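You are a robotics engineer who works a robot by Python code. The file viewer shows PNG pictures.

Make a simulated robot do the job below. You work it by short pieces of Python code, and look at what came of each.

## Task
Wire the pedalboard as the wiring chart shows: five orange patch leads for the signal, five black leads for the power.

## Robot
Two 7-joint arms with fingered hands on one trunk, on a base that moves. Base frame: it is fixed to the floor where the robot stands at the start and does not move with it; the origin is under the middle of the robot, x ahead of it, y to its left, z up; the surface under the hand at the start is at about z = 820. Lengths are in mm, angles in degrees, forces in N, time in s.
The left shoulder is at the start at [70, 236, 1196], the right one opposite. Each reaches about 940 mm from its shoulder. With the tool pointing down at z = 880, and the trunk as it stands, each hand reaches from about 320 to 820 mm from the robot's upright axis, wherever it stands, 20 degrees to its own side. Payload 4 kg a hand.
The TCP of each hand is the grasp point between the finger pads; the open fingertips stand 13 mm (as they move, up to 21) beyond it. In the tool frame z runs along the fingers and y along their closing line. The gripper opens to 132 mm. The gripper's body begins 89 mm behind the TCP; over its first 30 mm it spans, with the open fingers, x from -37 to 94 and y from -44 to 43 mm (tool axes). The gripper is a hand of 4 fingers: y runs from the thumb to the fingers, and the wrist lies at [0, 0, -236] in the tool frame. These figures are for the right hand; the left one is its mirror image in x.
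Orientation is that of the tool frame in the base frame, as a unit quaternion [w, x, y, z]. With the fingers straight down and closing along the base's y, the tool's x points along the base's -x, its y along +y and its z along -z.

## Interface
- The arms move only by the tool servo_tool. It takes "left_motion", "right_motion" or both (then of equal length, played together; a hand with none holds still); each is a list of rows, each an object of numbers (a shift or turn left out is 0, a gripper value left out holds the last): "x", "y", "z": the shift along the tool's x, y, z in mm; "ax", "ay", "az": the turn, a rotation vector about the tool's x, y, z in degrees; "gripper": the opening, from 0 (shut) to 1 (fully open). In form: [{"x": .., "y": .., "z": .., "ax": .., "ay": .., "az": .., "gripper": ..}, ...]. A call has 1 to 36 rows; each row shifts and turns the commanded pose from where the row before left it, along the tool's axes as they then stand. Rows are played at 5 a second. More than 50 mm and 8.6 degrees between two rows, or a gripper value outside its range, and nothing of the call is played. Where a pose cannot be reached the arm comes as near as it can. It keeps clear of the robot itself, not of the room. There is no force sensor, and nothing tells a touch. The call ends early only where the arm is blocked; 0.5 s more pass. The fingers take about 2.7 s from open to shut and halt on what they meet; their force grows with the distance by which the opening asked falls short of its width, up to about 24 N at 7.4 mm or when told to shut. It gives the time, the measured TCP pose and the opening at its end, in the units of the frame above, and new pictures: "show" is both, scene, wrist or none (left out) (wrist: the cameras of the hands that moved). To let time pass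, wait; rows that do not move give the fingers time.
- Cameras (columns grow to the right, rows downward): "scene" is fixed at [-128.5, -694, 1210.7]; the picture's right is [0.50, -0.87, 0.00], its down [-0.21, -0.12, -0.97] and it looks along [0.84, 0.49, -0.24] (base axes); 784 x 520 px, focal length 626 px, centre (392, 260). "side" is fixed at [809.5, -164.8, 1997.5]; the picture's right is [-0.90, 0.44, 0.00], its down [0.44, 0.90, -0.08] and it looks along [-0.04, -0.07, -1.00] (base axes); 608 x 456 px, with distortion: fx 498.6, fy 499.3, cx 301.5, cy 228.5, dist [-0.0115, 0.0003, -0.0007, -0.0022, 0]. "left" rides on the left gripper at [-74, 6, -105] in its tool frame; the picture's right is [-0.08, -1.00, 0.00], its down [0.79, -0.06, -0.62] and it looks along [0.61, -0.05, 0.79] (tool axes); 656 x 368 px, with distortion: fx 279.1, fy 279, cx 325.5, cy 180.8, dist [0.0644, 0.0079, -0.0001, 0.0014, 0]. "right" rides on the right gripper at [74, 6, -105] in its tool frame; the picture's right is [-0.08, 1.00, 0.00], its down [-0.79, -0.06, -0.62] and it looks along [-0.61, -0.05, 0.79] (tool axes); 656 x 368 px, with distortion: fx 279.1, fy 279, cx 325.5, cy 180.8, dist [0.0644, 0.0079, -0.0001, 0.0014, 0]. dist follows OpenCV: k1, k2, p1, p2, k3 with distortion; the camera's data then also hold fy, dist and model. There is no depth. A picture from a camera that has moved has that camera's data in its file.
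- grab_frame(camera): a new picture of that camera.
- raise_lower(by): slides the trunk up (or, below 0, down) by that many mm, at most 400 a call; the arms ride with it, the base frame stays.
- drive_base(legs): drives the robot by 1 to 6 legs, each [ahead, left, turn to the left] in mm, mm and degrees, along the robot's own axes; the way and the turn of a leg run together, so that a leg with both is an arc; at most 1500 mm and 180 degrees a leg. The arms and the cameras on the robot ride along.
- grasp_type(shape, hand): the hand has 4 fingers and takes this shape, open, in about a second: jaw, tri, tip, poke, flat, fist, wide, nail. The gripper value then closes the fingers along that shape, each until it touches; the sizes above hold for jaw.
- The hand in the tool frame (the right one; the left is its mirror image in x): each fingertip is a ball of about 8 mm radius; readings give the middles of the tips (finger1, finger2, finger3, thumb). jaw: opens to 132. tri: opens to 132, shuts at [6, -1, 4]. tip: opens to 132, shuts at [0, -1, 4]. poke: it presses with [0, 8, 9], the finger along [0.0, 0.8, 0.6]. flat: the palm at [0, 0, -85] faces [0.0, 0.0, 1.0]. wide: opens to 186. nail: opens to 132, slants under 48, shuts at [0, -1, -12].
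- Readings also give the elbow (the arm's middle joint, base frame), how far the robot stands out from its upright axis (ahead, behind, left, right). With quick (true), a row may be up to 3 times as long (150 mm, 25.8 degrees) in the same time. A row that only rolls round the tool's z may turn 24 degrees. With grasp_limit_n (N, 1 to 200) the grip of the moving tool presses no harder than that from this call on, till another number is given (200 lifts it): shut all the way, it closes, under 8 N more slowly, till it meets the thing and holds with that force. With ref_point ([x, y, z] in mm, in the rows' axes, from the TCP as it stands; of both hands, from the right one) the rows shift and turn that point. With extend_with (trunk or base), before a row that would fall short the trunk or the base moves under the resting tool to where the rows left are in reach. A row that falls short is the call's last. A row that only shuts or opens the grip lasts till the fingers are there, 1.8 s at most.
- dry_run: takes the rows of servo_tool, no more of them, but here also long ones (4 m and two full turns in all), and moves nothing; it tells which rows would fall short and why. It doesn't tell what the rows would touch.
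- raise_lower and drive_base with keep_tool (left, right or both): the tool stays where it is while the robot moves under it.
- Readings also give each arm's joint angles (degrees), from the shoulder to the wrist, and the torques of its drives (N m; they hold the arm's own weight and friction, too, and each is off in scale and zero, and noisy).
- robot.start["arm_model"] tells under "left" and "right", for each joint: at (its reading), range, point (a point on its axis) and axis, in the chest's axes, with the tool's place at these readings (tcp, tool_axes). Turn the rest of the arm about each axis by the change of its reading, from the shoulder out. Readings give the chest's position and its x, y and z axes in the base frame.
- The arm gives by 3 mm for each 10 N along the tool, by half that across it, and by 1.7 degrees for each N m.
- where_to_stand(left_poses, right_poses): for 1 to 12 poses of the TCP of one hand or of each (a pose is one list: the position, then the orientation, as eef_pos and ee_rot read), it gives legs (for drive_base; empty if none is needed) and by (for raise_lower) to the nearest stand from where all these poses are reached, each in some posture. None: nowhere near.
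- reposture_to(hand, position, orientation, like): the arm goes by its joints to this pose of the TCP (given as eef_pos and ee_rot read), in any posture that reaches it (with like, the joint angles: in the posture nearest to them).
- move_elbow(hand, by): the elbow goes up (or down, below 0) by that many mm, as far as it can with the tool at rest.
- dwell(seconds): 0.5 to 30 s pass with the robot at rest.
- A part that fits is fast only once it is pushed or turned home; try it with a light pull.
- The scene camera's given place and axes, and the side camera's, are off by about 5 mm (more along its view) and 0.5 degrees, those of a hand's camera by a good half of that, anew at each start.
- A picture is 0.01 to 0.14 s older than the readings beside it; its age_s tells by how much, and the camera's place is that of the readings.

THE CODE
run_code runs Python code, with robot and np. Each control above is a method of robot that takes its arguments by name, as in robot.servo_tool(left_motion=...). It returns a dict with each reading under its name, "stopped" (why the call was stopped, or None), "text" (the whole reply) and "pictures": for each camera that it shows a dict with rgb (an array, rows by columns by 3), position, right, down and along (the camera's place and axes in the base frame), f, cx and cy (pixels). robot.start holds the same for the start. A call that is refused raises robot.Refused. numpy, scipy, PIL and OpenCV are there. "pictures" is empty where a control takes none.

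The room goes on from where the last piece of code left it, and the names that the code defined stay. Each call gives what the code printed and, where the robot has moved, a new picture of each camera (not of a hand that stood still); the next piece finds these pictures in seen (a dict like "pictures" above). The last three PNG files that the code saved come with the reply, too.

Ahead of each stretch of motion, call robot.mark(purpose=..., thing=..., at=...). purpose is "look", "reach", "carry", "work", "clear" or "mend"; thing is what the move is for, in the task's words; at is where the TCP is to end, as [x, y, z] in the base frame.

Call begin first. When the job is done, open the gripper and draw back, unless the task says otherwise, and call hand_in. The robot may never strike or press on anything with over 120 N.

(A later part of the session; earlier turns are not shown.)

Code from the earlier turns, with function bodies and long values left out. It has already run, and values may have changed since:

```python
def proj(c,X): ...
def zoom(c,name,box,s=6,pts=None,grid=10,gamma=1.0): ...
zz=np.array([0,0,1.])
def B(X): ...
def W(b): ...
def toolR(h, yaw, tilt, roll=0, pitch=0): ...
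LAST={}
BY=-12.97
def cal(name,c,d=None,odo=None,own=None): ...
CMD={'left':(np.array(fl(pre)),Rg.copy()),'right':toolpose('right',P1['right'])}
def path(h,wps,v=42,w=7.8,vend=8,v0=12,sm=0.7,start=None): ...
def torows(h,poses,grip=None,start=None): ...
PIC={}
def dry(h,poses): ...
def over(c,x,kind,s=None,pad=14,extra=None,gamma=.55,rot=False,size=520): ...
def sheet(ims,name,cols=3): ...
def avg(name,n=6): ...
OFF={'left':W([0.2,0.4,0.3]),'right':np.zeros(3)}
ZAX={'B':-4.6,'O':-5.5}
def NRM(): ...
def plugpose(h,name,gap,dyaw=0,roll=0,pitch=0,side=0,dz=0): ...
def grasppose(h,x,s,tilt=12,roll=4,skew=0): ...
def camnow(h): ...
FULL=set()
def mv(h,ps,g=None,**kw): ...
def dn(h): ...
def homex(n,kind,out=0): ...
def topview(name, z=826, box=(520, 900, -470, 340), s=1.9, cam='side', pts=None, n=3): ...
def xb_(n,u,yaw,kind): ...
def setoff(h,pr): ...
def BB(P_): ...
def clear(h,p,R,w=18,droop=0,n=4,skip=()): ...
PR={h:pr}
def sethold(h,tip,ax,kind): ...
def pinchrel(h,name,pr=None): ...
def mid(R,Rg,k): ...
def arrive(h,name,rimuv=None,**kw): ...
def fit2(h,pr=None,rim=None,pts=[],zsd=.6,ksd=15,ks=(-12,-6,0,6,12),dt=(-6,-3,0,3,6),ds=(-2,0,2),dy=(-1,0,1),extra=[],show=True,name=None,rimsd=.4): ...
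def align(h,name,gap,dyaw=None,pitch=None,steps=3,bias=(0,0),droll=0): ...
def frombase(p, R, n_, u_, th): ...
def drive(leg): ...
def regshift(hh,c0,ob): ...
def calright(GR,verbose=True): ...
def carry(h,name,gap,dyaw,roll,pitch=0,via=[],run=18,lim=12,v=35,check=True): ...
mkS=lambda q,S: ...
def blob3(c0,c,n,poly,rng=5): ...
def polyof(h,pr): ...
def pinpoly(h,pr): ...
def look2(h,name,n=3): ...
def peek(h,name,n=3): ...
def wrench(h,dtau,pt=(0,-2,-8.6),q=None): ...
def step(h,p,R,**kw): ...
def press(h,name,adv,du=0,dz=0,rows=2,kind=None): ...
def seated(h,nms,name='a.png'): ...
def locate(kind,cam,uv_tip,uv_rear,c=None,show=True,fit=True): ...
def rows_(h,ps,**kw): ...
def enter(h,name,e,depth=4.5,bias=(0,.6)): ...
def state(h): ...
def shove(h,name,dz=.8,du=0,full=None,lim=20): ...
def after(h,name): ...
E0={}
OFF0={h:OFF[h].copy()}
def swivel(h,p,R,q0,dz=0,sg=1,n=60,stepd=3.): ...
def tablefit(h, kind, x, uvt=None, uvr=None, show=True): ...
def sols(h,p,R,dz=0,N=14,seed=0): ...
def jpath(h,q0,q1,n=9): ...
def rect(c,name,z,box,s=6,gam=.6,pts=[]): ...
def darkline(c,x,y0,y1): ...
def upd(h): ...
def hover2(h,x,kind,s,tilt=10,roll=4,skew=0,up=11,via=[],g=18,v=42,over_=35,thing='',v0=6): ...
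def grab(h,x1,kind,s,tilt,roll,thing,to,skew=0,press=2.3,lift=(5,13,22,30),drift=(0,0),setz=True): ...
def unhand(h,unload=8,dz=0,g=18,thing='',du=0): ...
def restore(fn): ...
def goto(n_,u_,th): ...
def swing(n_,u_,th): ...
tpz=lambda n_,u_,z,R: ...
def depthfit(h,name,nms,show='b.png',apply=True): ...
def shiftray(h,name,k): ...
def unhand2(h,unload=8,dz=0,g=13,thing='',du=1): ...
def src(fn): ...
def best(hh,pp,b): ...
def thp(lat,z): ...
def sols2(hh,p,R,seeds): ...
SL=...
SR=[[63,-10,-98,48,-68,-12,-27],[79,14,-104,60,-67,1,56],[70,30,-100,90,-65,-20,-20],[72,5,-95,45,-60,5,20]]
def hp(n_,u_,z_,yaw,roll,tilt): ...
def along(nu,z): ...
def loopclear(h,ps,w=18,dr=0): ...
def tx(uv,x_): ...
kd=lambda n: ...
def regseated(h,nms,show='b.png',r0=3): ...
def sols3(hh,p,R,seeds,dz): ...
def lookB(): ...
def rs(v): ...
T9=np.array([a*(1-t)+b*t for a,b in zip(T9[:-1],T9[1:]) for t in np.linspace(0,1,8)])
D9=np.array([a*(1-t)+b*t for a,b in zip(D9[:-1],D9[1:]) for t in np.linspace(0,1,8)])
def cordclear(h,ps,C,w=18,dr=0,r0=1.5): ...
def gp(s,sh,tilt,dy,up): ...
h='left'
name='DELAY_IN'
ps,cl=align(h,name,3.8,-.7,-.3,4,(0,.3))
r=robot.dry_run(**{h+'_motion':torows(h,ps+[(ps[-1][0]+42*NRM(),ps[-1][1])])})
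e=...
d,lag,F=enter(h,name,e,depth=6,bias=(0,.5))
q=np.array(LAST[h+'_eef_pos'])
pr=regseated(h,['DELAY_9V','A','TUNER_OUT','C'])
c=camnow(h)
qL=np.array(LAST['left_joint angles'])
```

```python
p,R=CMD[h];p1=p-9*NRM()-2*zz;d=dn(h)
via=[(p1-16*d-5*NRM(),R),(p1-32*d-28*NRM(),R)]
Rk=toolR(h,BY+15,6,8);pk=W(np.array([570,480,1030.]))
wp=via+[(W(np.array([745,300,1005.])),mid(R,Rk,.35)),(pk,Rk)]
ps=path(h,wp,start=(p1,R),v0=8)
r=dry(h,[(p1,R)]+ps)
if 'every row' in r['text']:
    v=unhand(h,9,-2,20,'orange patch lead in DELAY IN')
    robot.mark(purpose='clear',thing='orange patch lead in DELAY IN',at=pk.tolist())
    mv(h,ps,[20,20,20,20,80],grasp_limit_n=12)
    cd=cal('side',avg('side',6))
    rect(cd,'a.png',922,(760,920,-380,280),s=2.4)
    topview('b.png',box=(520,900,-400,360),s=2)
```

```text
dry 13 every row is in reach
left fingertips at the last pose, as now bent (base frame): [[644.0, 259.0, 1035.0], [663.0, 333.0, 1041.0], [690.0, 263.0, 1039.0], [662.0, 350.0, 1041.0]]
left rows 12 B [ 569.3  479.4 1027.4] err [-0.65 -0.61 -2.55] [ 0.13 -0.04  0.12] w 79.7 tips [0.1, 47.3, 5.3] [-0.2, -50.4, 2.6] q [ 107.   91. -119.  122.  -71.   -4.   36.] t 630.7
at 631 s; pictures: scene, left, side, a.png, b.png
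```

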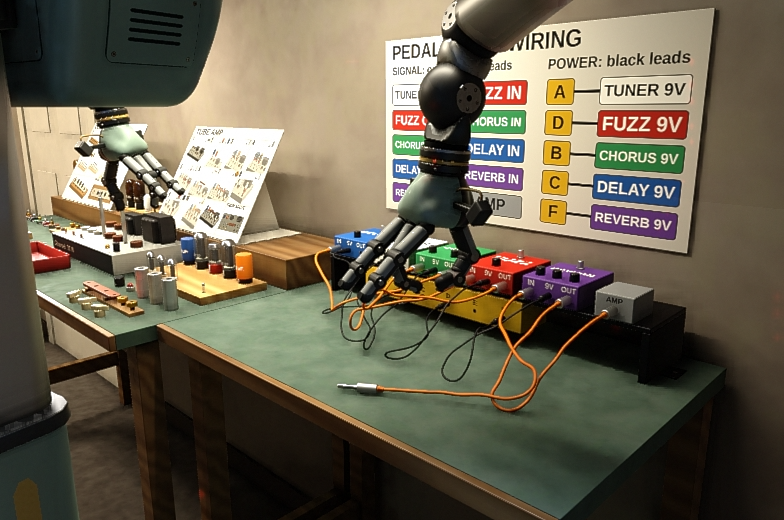

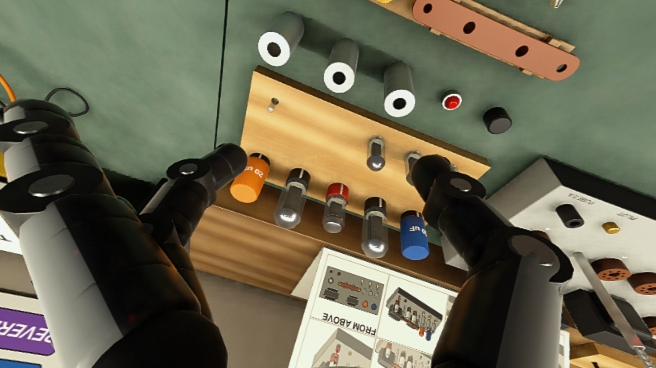

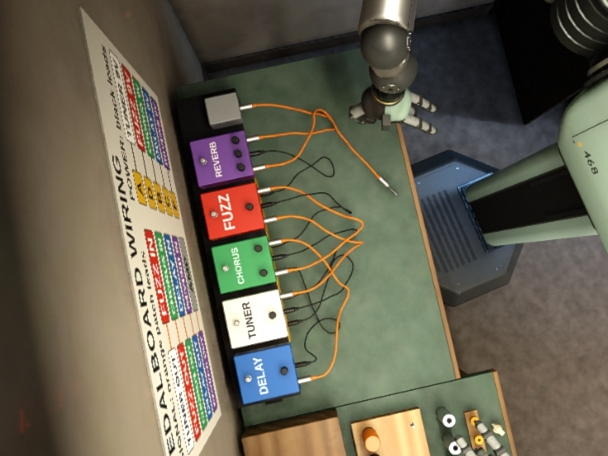

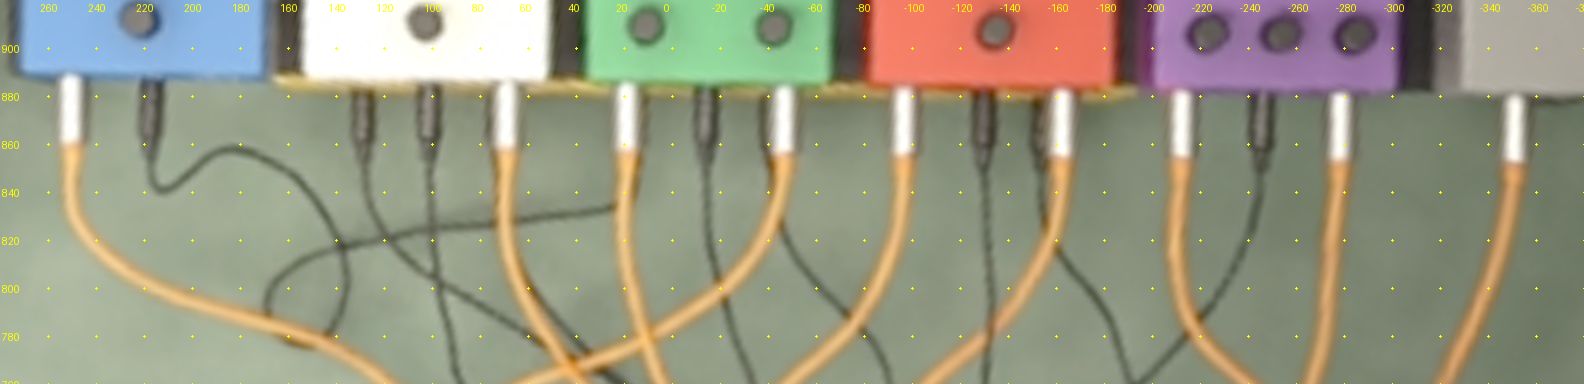

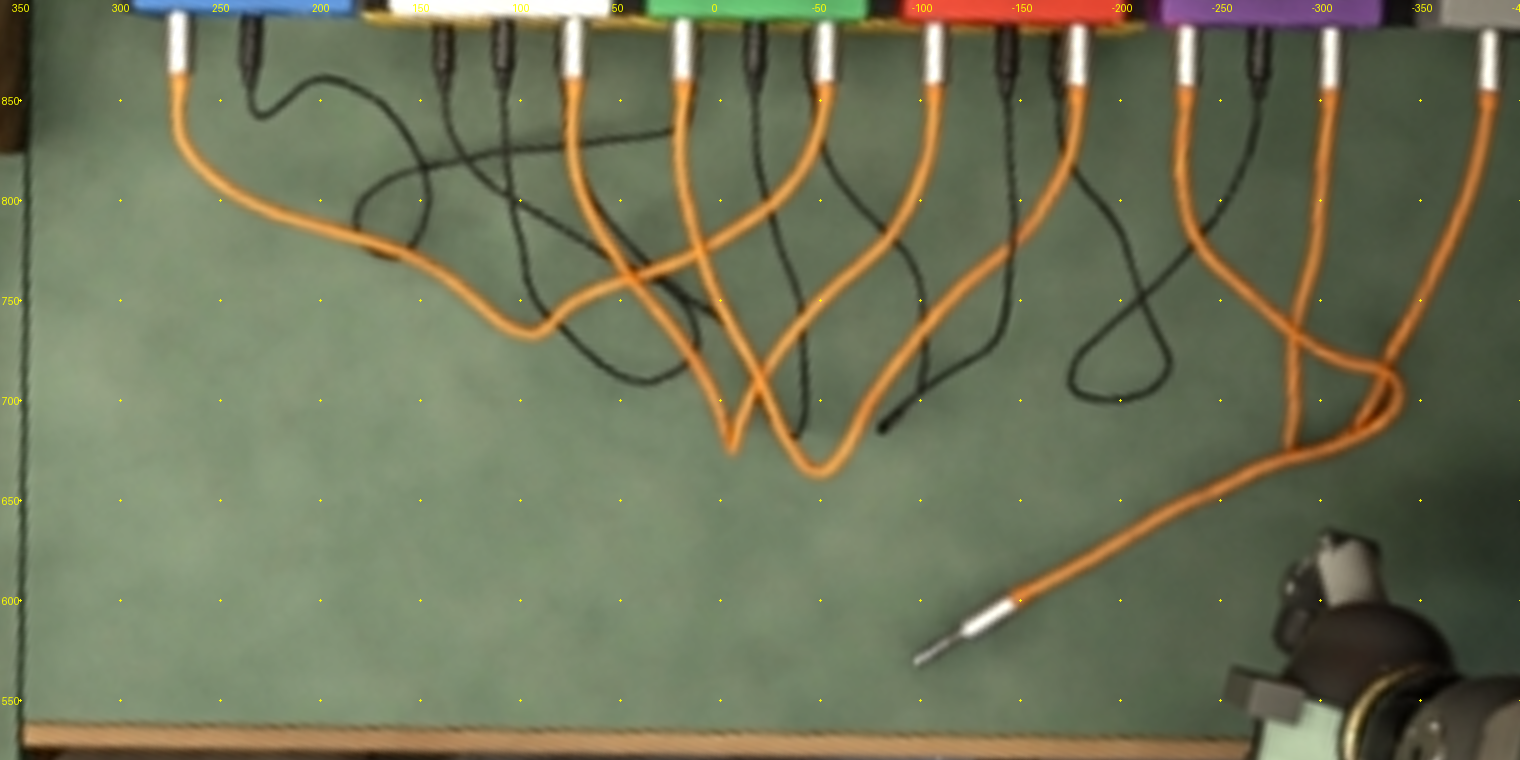

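```python
h='right';name='DELAY_OUT';ZAX['O']=-7.4
cs=cal('scene',avg('scene',8));cr=avg('right',6);cd=cal('side',avg('side',8))
sheet([zoom(cs,None,[470,330,560,420],8.5,gamma=.9),rect(cd,None,840,(640,780,-370,-230),s=5.5)],'a.png')
zoom(cr,'b.png',[30,0,290,150],6,gamma=.7,grid=20)
```

```text
at 631 s; pictures: a.png, b.png
```

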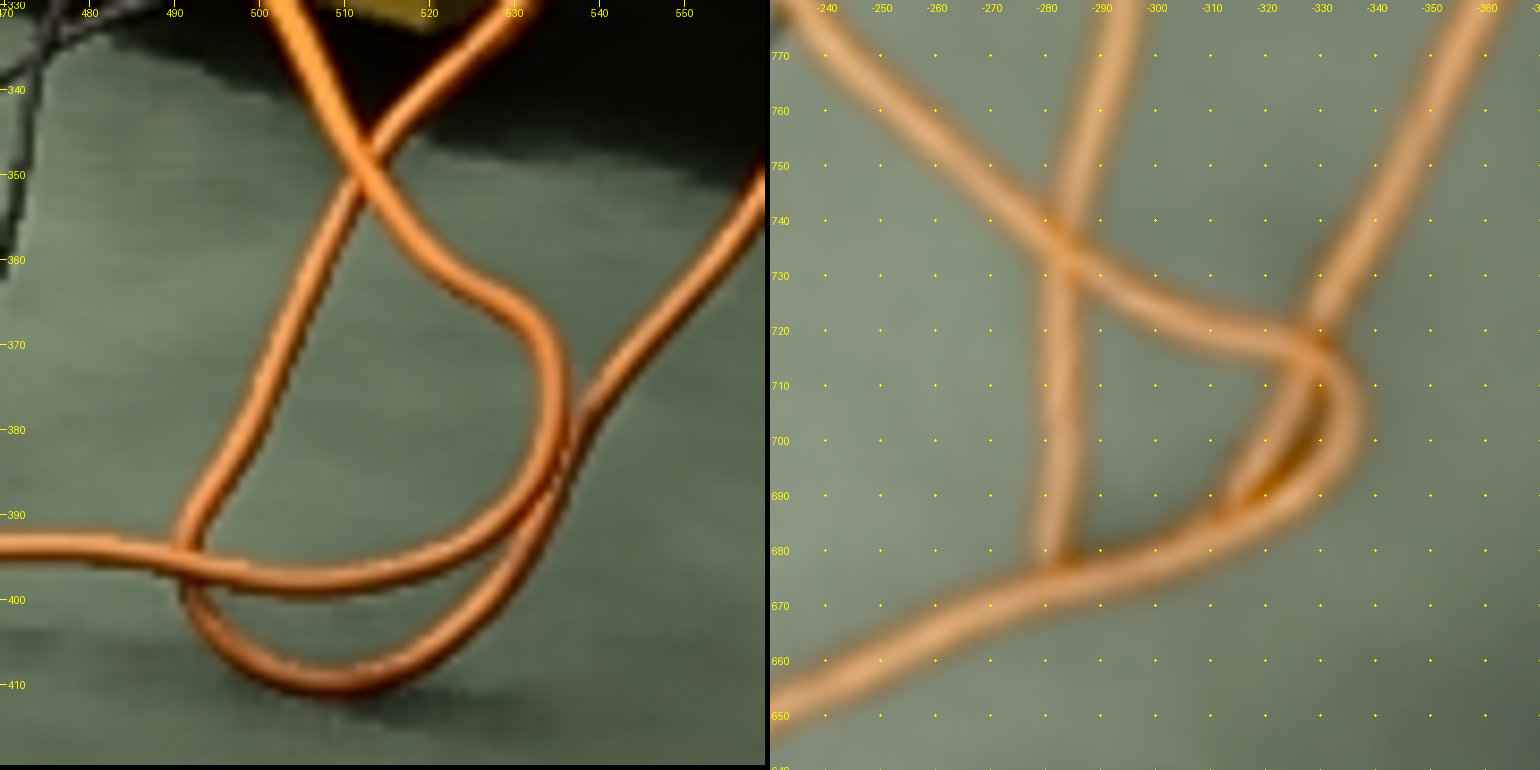

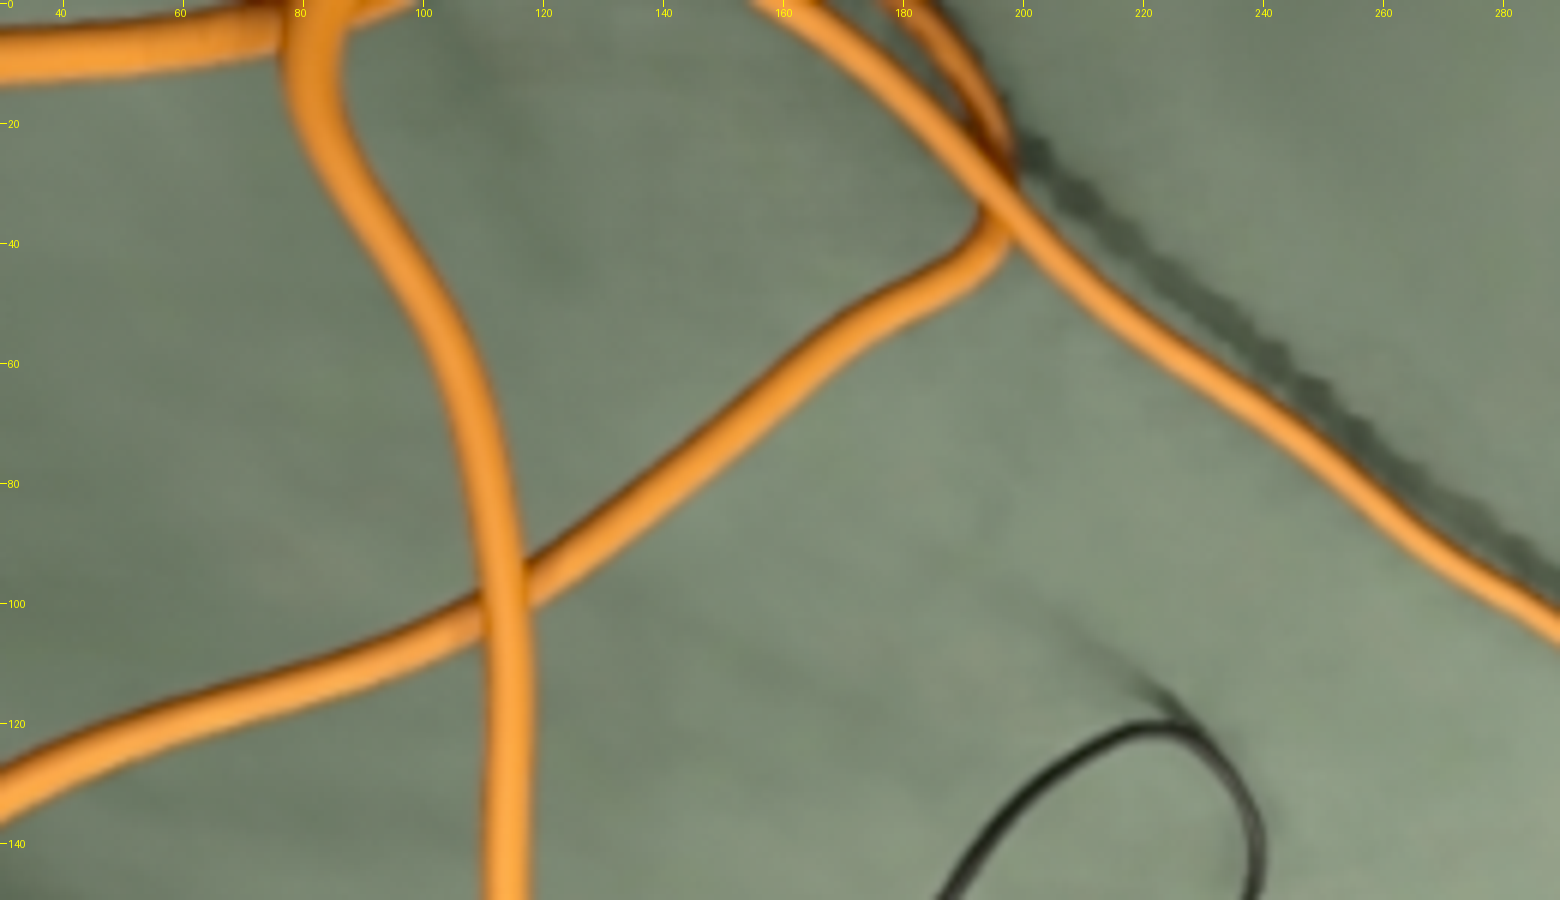

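```python
top=np.array([(846,-231),(820,-230),(795,-232),(775,-239),(755,-261),(735,-287),(721,-311),(714,-333),(703,-340),(688,-328),(676,-300),(668,-270),(648,-228),(622,-186),(604,-155)],float)  # as seen at z=826
sc=np.array([(517,294),(508,301),(502,310),(500,319),(504,333),(513,349),(521,361),(531,367),(535,376),(533,387),(522,395),(506,398),(490,395),(470,393.5),(420,391),(385,389)],float)
scd=np.array([a*(1-t)+b*t for a,b in zip(sc[:-1],sc[1:]) for t in np.linspace(0,1,20)])
o=cd['position'];out=[];zprev=922;idx=0
for n_,u_ in top:
    v=W(np.array([n_,u_,826.]))-o;Z=np.arange(822,935,.5);X=o+v[None]*((Z-o[2])/v[2])[:,None];q=proj(cs,X)
    D=np.linalg.norm(q[:,None]-scd[None,idx:],axis=2);cost=D.min(1)+.03*np.abs(Z-zprev+5);i=cost.argmin();zprev=Z[i];idx+=max(0,D[i].argmin()-10);out.append(B(X[i]));print(B(X[i]).round(),D[i].min().round(1))
out=np.array(out);print(np.linalg.norm(np.diff(out,axis=0),axis=1).sum())
```

```text
[ 844. -210.  922.] 0.1
[ 820. -211.  916.] 0.1
[ 797. -215.  902.] 0.1
[ 778. -222.  902.] 2.7
[ 760. -243.  902.] 0.1
[ 740. -271.  886.] 0.2
[ 725. -297.  874.] 0.2
[ 718. -320.  868.] 0.1
[ 707. -329.  862.] 0.2
[ 690. -322.  846.] 0.2
[ 678. -297.  838.] 0.4
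[ 669. -268.  836.] 0.4
[ 649. -227.  832.] 0.5
[ 623. -185.  830.] 0.5
[ 605. -155.  829.] 1.9
424.8284906658394
at 631 s; pictures: none, as the robot has not moved
```

```python
x=xb_(569,-97,120.5,'O')
tp,Rg=grasppose(h,x,61,4,4.5);print(B(tp).round(),sols2(h,tp,Rg,SR),np.round(LAST['right_joint angles']))
via=[(598,-170,920,.8)]
R=CMD[h][1];ps=path(h,[(W(np.array(a[:3],float)),mid(R,Rg,a[3])) for a in via]+[(tp+39*zz,Rg),(tp+14*zz,Rg)],v=42,vend=6,v0=6)
r=robot.dry_run(right_motion=torows(h,ps+[(tp-3*zz,Rg)]));print(r['text'][:200])
if 'every row' in r['text']:
    r=hover2(h,x,'O',61,4,4.5,up=14,via=via,g=21,over_=25,thing='orange patch lead from REVERB IN')
    if r is not None: x1=tablefit(h,'O',x)
```

```text
[ 610. -152.  819.] [([54, 48, -98, 110, -65, -28, -54], 19)] [  90.   75. -115.  139.  -69.  -14.   -5.]
every row is in reach
right fingertips at the last pose, as now bent (base frame): [[471.0, -338.0, 834.0], [544.0, -291.0, 828.0], [457.0, -294.0, 838.0], [580.0, -279.0, 826.0]]
clear [(('table', 'idleR'), 10.4), (('table', 'idleF'), 29.0), (('table', 'palm'), 72.5)]
right rows 10 B [ 608.2 -150.8  832.1] err [-1.49  1.63  0.21] [-0.07  0.2  -0.35] w 20.5 tips [-0.2, 18.0, -10.8] [0.0, -20.0, -11.9] q [  70.   44. -119.  113.  -55.  -23.  -47.] t 633.1
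fit tip [564.1 -98.  828. ] yaw 123.7 pitch 0.2 [] sd [0.2 0.4 0.5 0.2 0.8] [(84, 0.36)]
[564.1 -98.  828. ] 123.7 shift [-4.9 -1.   0.1]
at 633 s; pictures: scene, right, side, b.png
```

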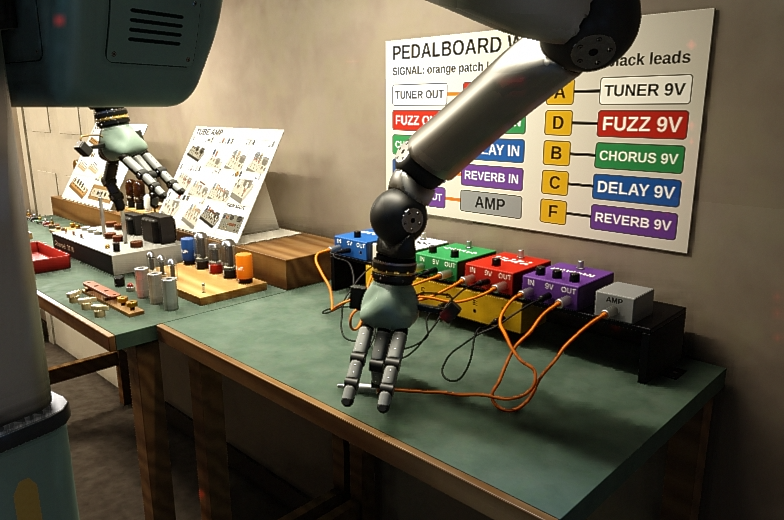

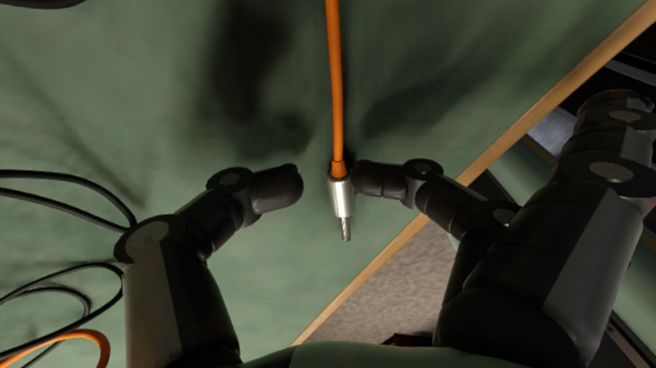

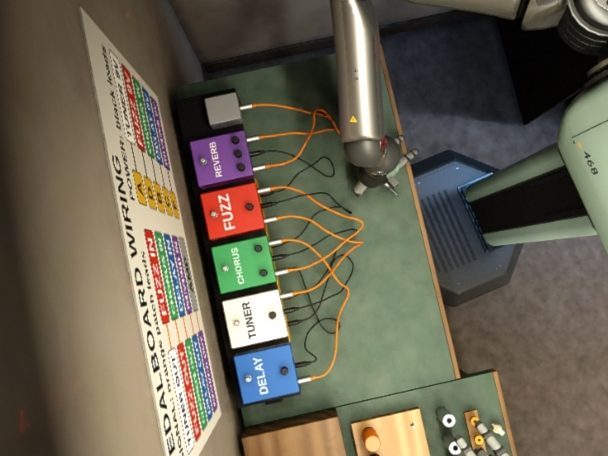

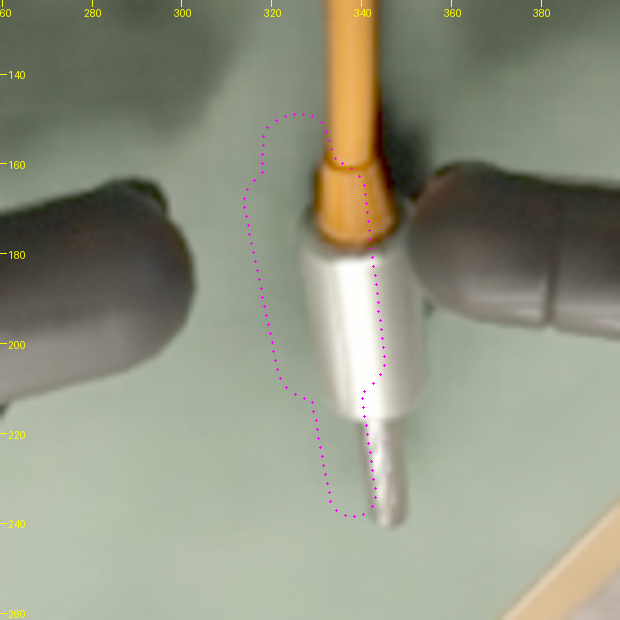

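```python
print(B(OFF[h]).round(1));OFF[h]=np.zeros(3)
x1=tablefit(h,'O',x,uvt=(345.5,237.5),uvr=(337.5,160))
print(B(grasppose(h,x1,61,4,4.5)[0]-CMD[h][0]).round(1))
```

```text
[-11.5   2.5   1. ]
fit tip [569.2 -99.2 827.6] yaw 122.7 pitch -0.5 [] sd [0.2 0.4 0.4 0.2 0.5] [(125, 0.3)]
[569.2 -99.2 827.6] 122.7 shift [-1.3  1.3 -0.3]
[ -9.2   1.5 -11.3]
at 633 s; pictures: b.png
```

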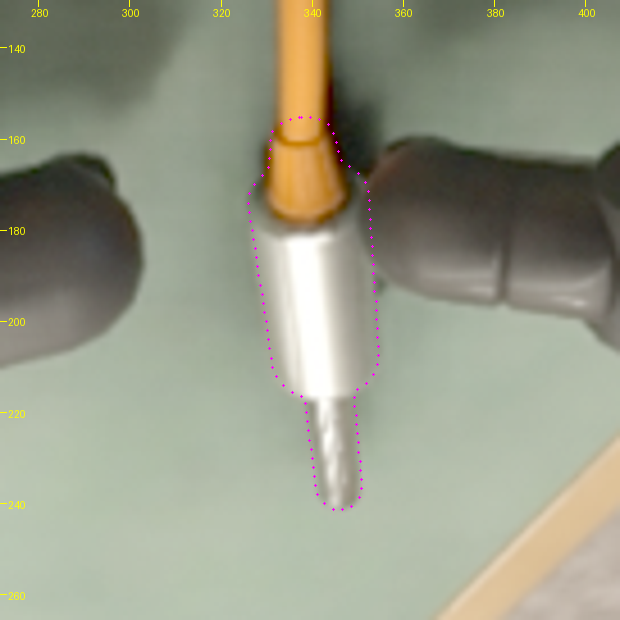

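```python
r=grab(h,x1,'O',61,4,4.5,'orange patch lead from REVERB IN','orange patch lead to DELAY OUT',press=1.7,drift=(.2,0))
```

```text
OFF [0.  0.  0.5]
right rows 5 B [ 598.8 -150.1  817.7] err [-1.69  0.91  0.81] [-0.04  0.12  0.07] w 20.7 tips [-0.2, 18.0, -10.8] [0.6, -20.1, -12.3] q [  70.   43. -121.  112.  -53.  -24.  -50.] t 634.3
[19.14, 2.66, 3.9, 2.62, -0.35, 0.13, 0.09]
right rows 1 B [ 597.9 -150.8  817. ] err [-2.6   0.24  0.06] [-0.41  0.47  0.  ] w 1.9 tips [0.6, 6.1, -11.9] [-0.3, -12.2, -13.1] q [  70.   43. -121.  112.  -53.  -23.  -49.] t 636.4
right rows 4 B [ 605.1 -151.   848.1] err [-1.45  0.04  1.18] [-0.13  0.21 -0.05] w 1.8 tips [0.6, 6.1, -11.9] [-0.3, -12.2, -13.1] q [  73.   44. -119.  116.  -57.  -22.  -47.] t 637.6
at 638 s; pictures: scene, right, side, a.png
```

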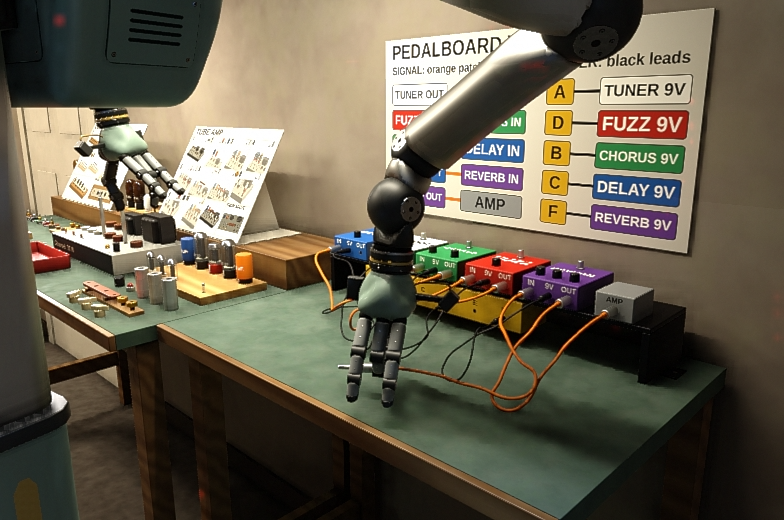

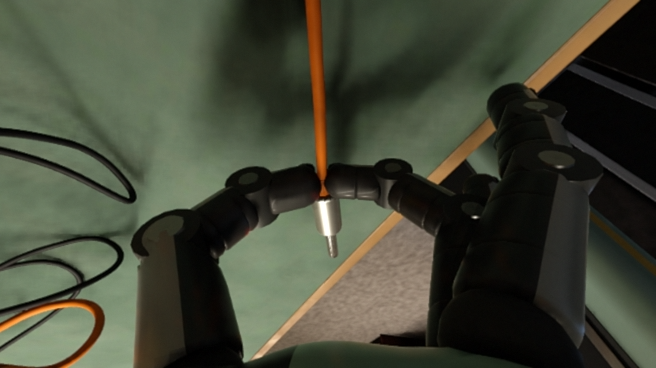

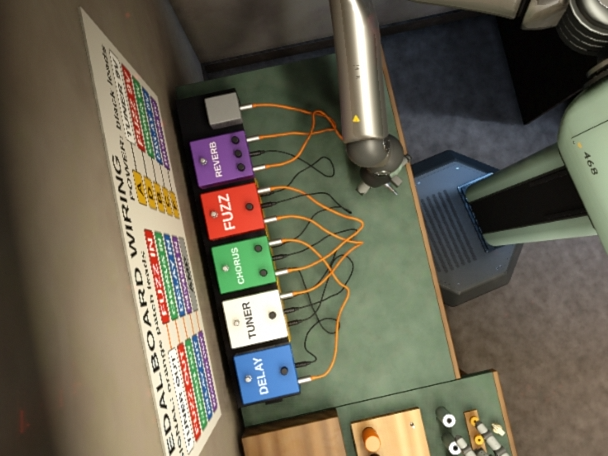

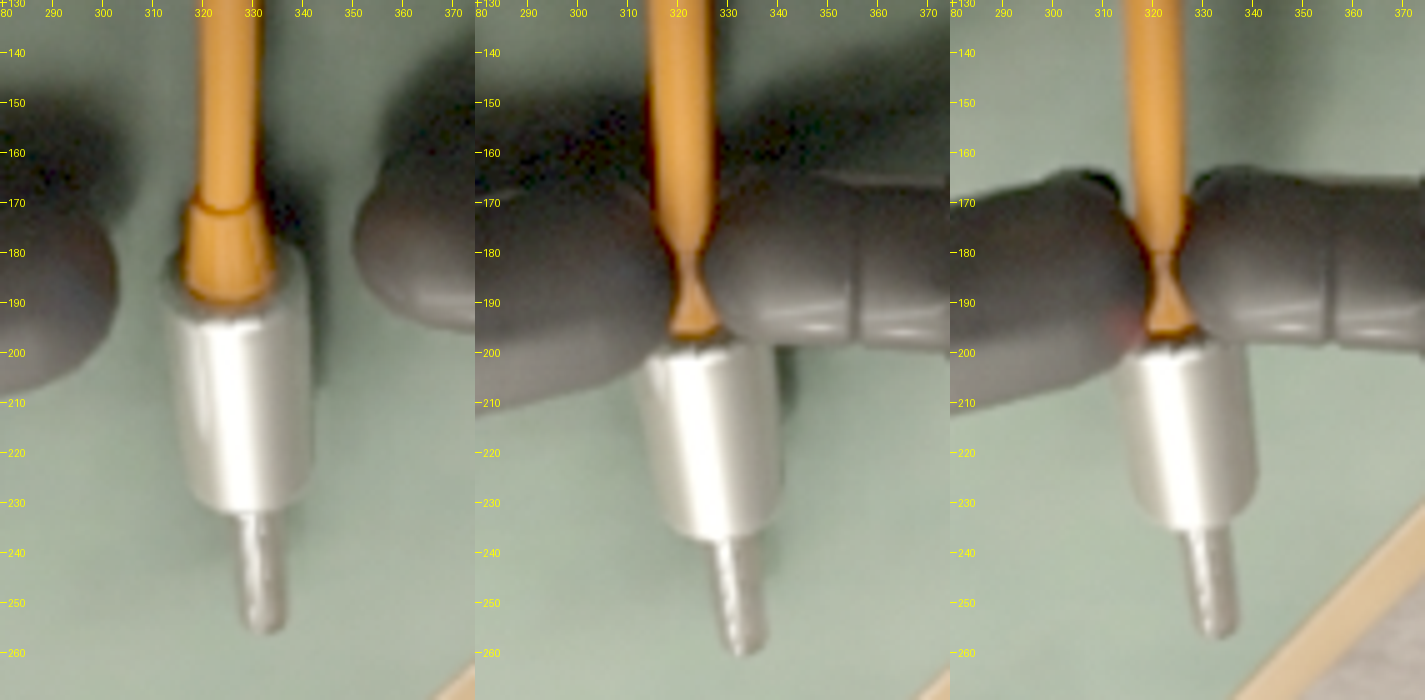

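```python
sethold(h,[-65,-1,-1],[-3,-7.6],'O');OFF[h]=np.array([0,0,0.])
PIC[h]=avg(h,3);PR[h]=(CMD[h][0]+OFF[h],CMD[h][1])
xh=fit2(h,rim=(325,199.3),ks=(-3,0,3),dt=(-4,-2,0,2,4),ds=(-2,0,2),dy=(-.7,0,.7),zsd=.4,ksd=5,rimsd=.7)
for roll in(12,16,20,24):
    tp,Rg=plugpose(h,name,14,0,roll,-.5);print(roll,B(tp).round(1),sols2(h,tp+43*NRM(),Rg,SR),clear(h,tp+43*NRM(),Rg,0,1),clear(h,tp+43*NRM(),Rg,0,2,3),cordclear(h,[(tp+k*NRM(),Rg) for k in(0,20,43)],D9,1,2),cordclear(h,[(tp+k*NRM(),Rg) for k in(0,20,43)],T9,1,2))
p,R=CMD[h];tp,Rg=plugpose(h,name,14,0,20,-.5)
via=[(630,-160,935,.06),(700,-140,1020,.22),(755,-30,1030,.45),(772,80,1005,.68),(788,160,958,.92)]
for a in via: print(a,sols2(h,W(np.array(a[:3],float)),mid(R,Rg,a[3]),[np.array(LAST['right_joint angles'])]+SR))
```

```text
fit tip [572.2 -94.1 852.6] yaw 123.7 pitch -1.2 [] sd [0.2 0.6 0.5 0.2 0.4] [(118, 0.24)]
 in hand: tip [-66.6  -1.4  -1.2] s 66.9 axis [-2.4 -7.3] tilt 5.3 skew 0.8 priors [0.2 0.2 0.2 0.4]
12 [807.1 188.2 915.8] [([69, -4, -84, 45, -66, -17, 54], 18)] [(('pedals', 'idleF'), 5.0), (('DELAY_9V', 'finger'), 6.7), (('knobs', 'idleF'), 13.4), (('DELAY_IN', 'idleF'), 15.0)] [(('DELAY_IN', 'idleF'), 1.8), (('pedals', 'idleF'), 4.5), (('DELAY_9V', 'finger'), 6.7)] [(30, 'finger'), (15, 'finger'), (7, 'finger')] [(40, 'thumb'), (33, 'thumb'), (26, 'thumb')]
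16 [807.1 188.7 916. ] [([68, 0, -84, 50, -63, -16, 54], 21)] [(('pedals', 'idleF'), 5.0), (('DELAY_9V', 'finger'), 8.6), (('knobs', 'idleF'), 13.3), (('DELAY_IN', 'idleF'), 18.0)] [(('pedals', 'idleF'), 4.5), (('DELAY_IN', 'idleF'), 4.6), (('DELAY_9V', 'finger'), 8.6)] [(31, 'finger'), (16, 'finger'), (9, 'finger')] [(37, 'thumb'), (30, 'thumb'), (22, 'thumb')]
20 [807.1 189.1 916.4] [([66, 3, -82, 55, -61, -16, 53], 23)] [(('pedals', 'idleF'), 5.6), (('DELAY_9V', 'finger'), 10.3), (('knobs', 'idleF'), 13.2), (('TUNER_9V', 'thumb'), 16.6)] [(('pedals', 'idleF'), 4.4), (('DELAY_IN', 'idleF'), 8.2), (('DELAY_9V', 'finger'), 10.3)] [(32, 'finger'), (17, 'finger'), (10, 'finger')] [(34, 'thumb'), (26, 'thumb'), (18, 'thumb')]
24 [807.1 189.5 916.7] [([64, 6, -79, 58, -58, -16, 51], 26)] [(('pedals', 'idleF'), 8.0), (('DELAY_9V', 'finger'), 12.1), (('TUNER_9V', 'thumb'), 13.0), (('knobs', 'idleF'), 13.1)] [(('pedals', 'idleF'), 4.4), (('DELAY_9V', 'finger'), 12.1), (('DELAY_IN', 'idleF'), 12.2)] [(33, 'finger'), (18, 'finger'), (10, 'finger')] [(30, 'thumb'), (22, 'thumb'), (14, 'thumb')]
(630, -160, 935, 0.06) [([78, 52, -108, 124, -70, -14, -37], 14)]
(700, -140, 1020, 0.22) [([95, 51, -110, 119, -70, 4, -20], 14)]
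(755, -30, 1030, 0.45) [([93, 37, -106, 105, -65, 9, 11], 19)]
(772, 80, 1005, 0.68) [([86, 24, -101, 94, -61, 2, 41], 23)]
(788, 160, 958, 0.92) [([75, 13, -94, 81, -60, -11, 65], 24)]
at 638 s; pictures: a.png
```

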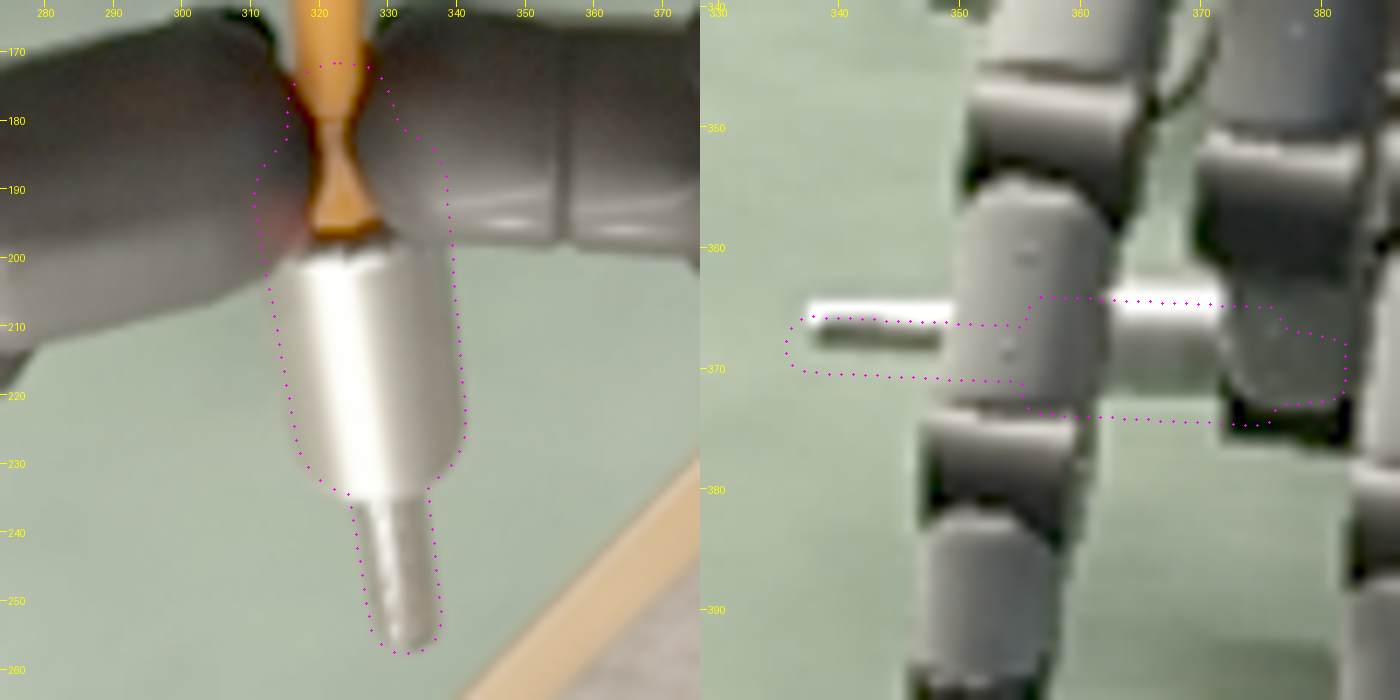

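```python
tp,Rg=plugpose(h,name,14,0,19,-.5);p,R=CMD[h];R_pick=R
via=[(635,-160,940,.05),(715,-140,1015,.18),(775,-40,1025,.32),(786,55,1015,.46)]
ps=path(h,[(W(np.array(a[:3],float)),mid(R,Rg,a[3])) for a in via],v=34,vend=14,v0=9)
r=robot.dry_run(right_motion=torows(h,ps+[(W(np.array([790,130,985.])),mid(R,Rg,.72)),(tp,Rg),(tp+50*NRM(),Rg)]));print(len(ps),r['text'][:100],loopclear(h,ps,1,2))
if 'every row' in r['text']:
    robot.mark(purpose='carry',thing='orange patch lead to DELAY OUT',at=tp.tolist())
    mv(h,ps,grasp_limit_n=12)
    cs=cal('scene',avg('scene',4));zoom(cs,'a.png',[300,160,620,420],4.5,gamma=.8,grid=20)
    topview('b.png',box=(620,900,-400,300),s=2.2)
```

```text
14 every row is in reach
right fingertips at the last pose, as now bent (base frame): [[875.0, 70.0, 93 [(62, 'palm'), (55, 'thumb'), (56, 'thumb'), (64, 'thumb'), (64, 'thumb'), (74, 'thumb'), (88, 'thumb'), (85, 'thumb'), (80, 'idleF'), (78, 'idleR'), (83, 'idleR'), (101, 'idleR'), (122, 'idleR'), (137, 'idleR')]
right rows 14 B [ 785.7   53.9 1014.3] err [-0.32 -1.15 -0.74] [-0.24  0.13 -0.11] w 1.8 tips [0.6, 6.1, -11.9] [-0.3, -12.2, -13.1] q [ 87.  23. -98.  89. -70.   7.  11.] t 641.0
at 641 s; pictures: scene, right, side, a.png, b.png
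```

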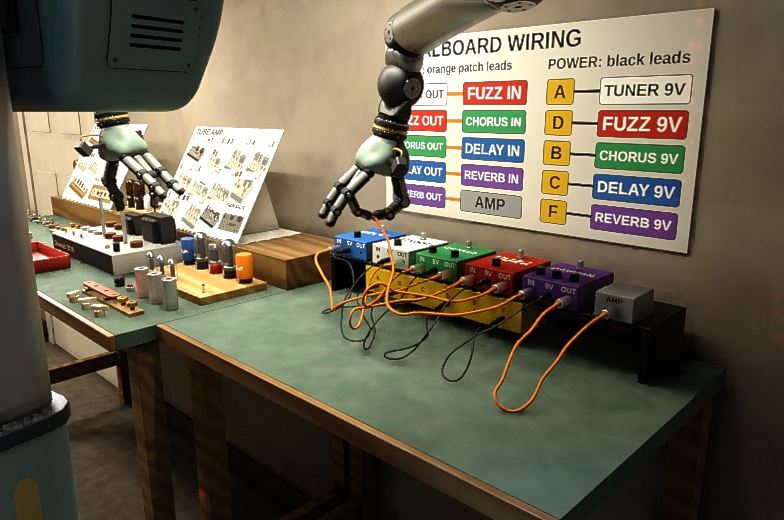

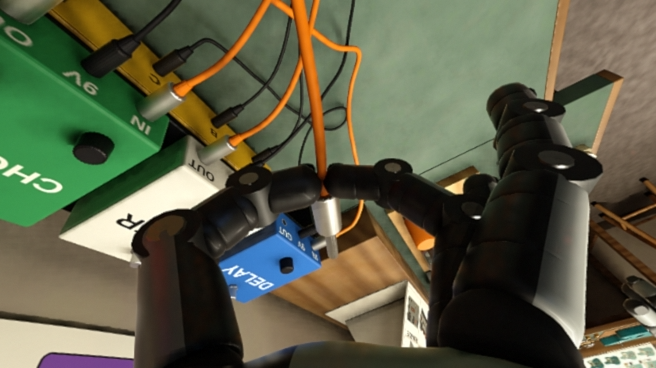

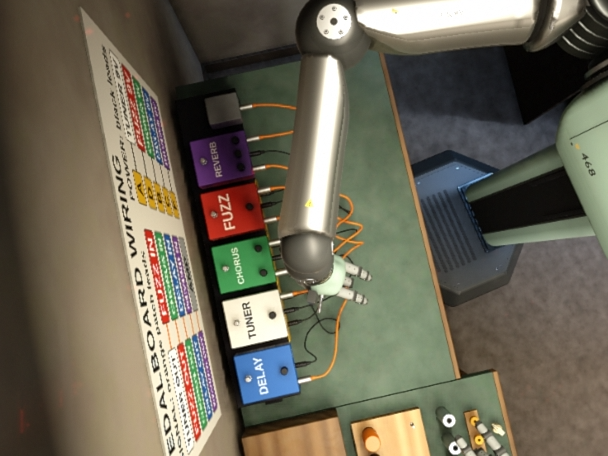

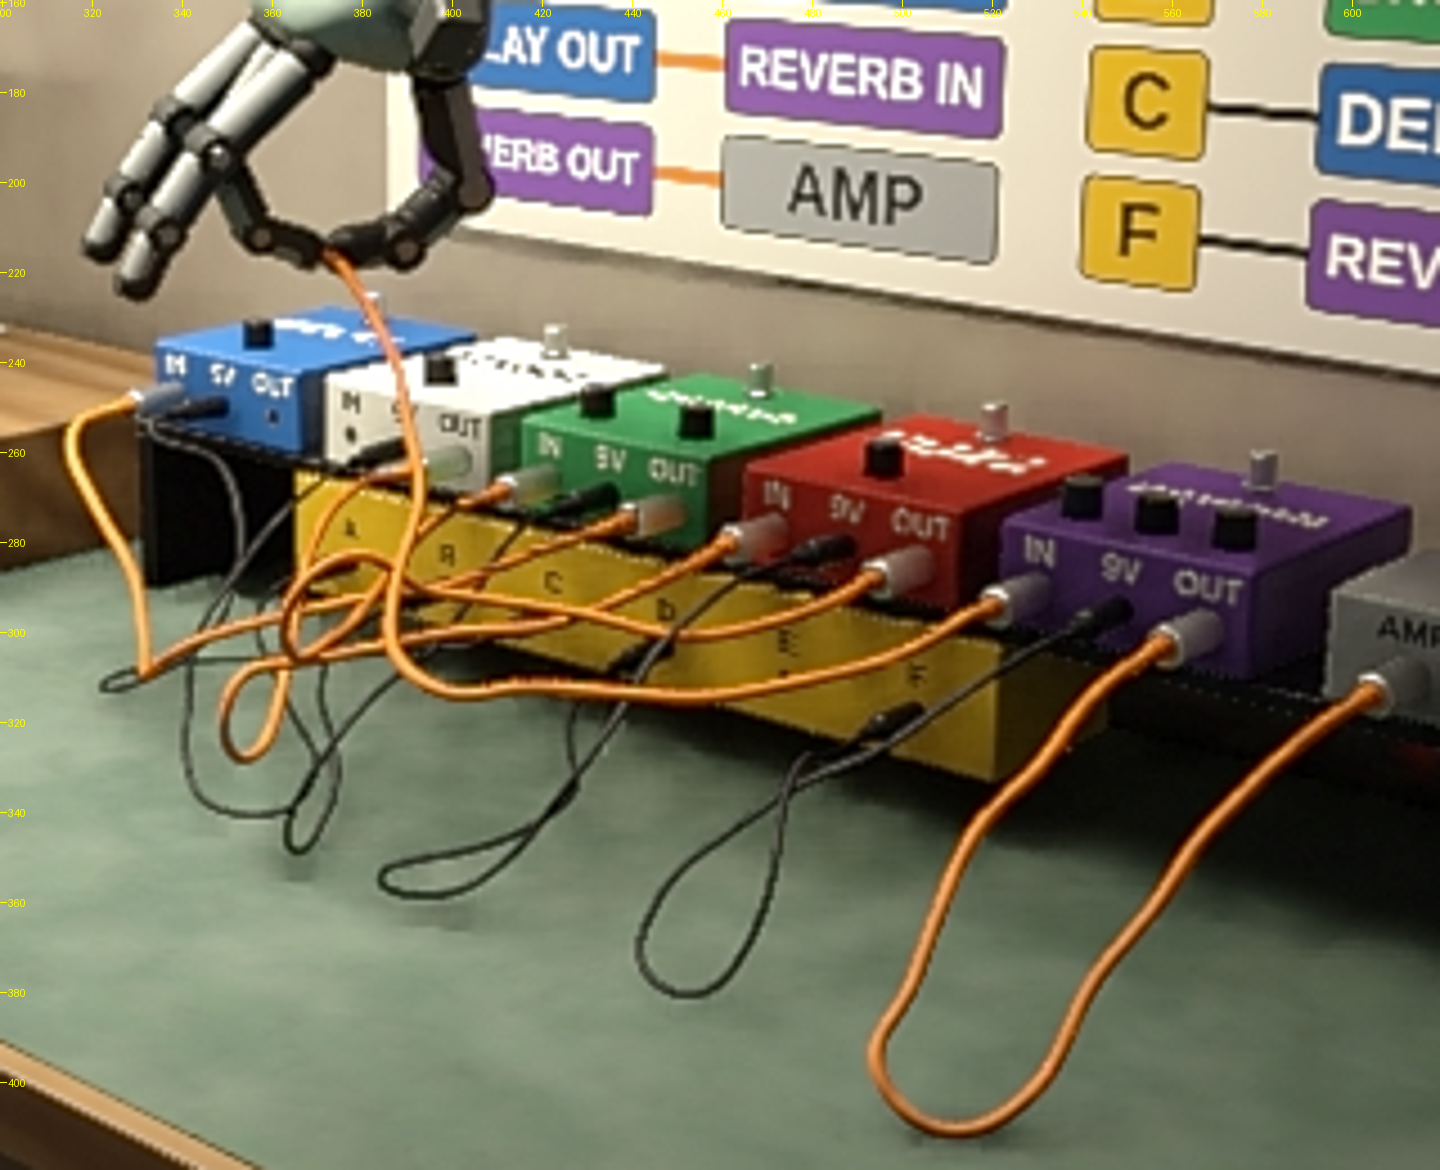

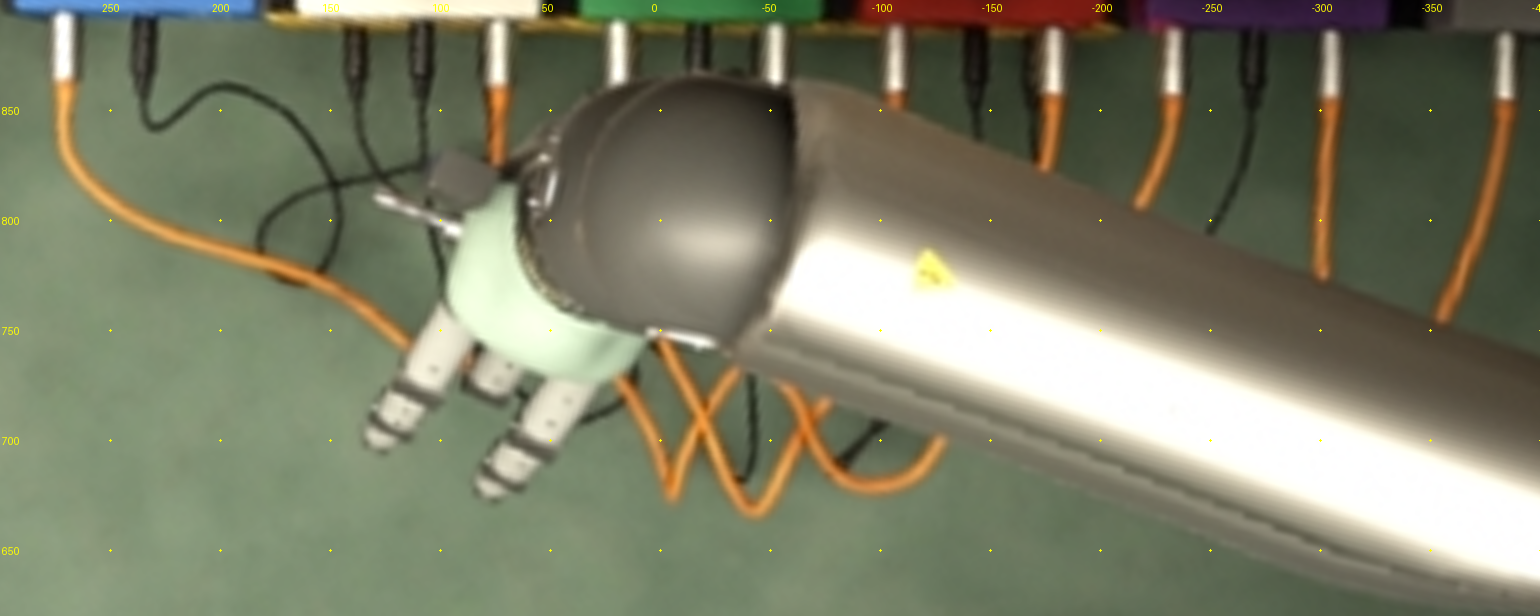

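```python
p,R=CMD[h];tp,Rg=plugpose(h,name,15,0,19,-.5)
via=[(790,128,992,.48),(796,175,950,.9)]
ps=path(h,[(W(np.array(a[:3],float)),mid(R,Rg,a[3])) for a in via]+[(tp-7*NRM()+3*zz,Rg),(tp,Rg)],v=26,vend=3.5,v0=10)
O5C=np.array([[847,249,922],[825,246,919],[805,228,908],[792,195,890],[782,165,872],[760,120,855],[738,90,848]],float);O5C=np.array([a*(1-t)+b*t for a,b in zip(O5C[:-1],O5C[1:]) for t in np.linspace(0,1,8)])
print(min(cordclear(h,ps,O5C,1,2,2.7)),min(cordclear(h,ps,T9,1,2)),min(cordclear(h,ps,D9,1,2)))
r=robot.dry_run(right_motion=torows(h,ps));print(len(ps),r['text'][:60])
if 'every row' in r['text']:
    mv(h,ps,grasp_limit_n=12);pr,xa=arrive(h,name)
```

```text
(14, 'idleF') (35, 'thumb') (32, 'finger')
12 every row is in reach
right fingertips at the last pose, as 
right rows 12 B [805.2 188.8 915.6] err [-0.92 -0.2  -0.69] [ 0.06 -0.15 -0.28] w 1.8 tips [0.6, 6.1, -11.9] [-0.3, -12.2, -13.1] q [ 70.   7. -92.  70. -58. -15.  68.] t 644.5
 reg d [-1.81  0.34  0.89] [ 0.02 -0.02 -0.02] res [('DELAY_OUT', 0.2), ('TUNER_IN', 0.2)]
 rim [325.8 199.6] [325.  202.2] 56
 gap,side,up [16.82  0.29  0.91] yaw -0.0 pitch -0.5
at 645 s; pictures: scene, right, side, a.png
```

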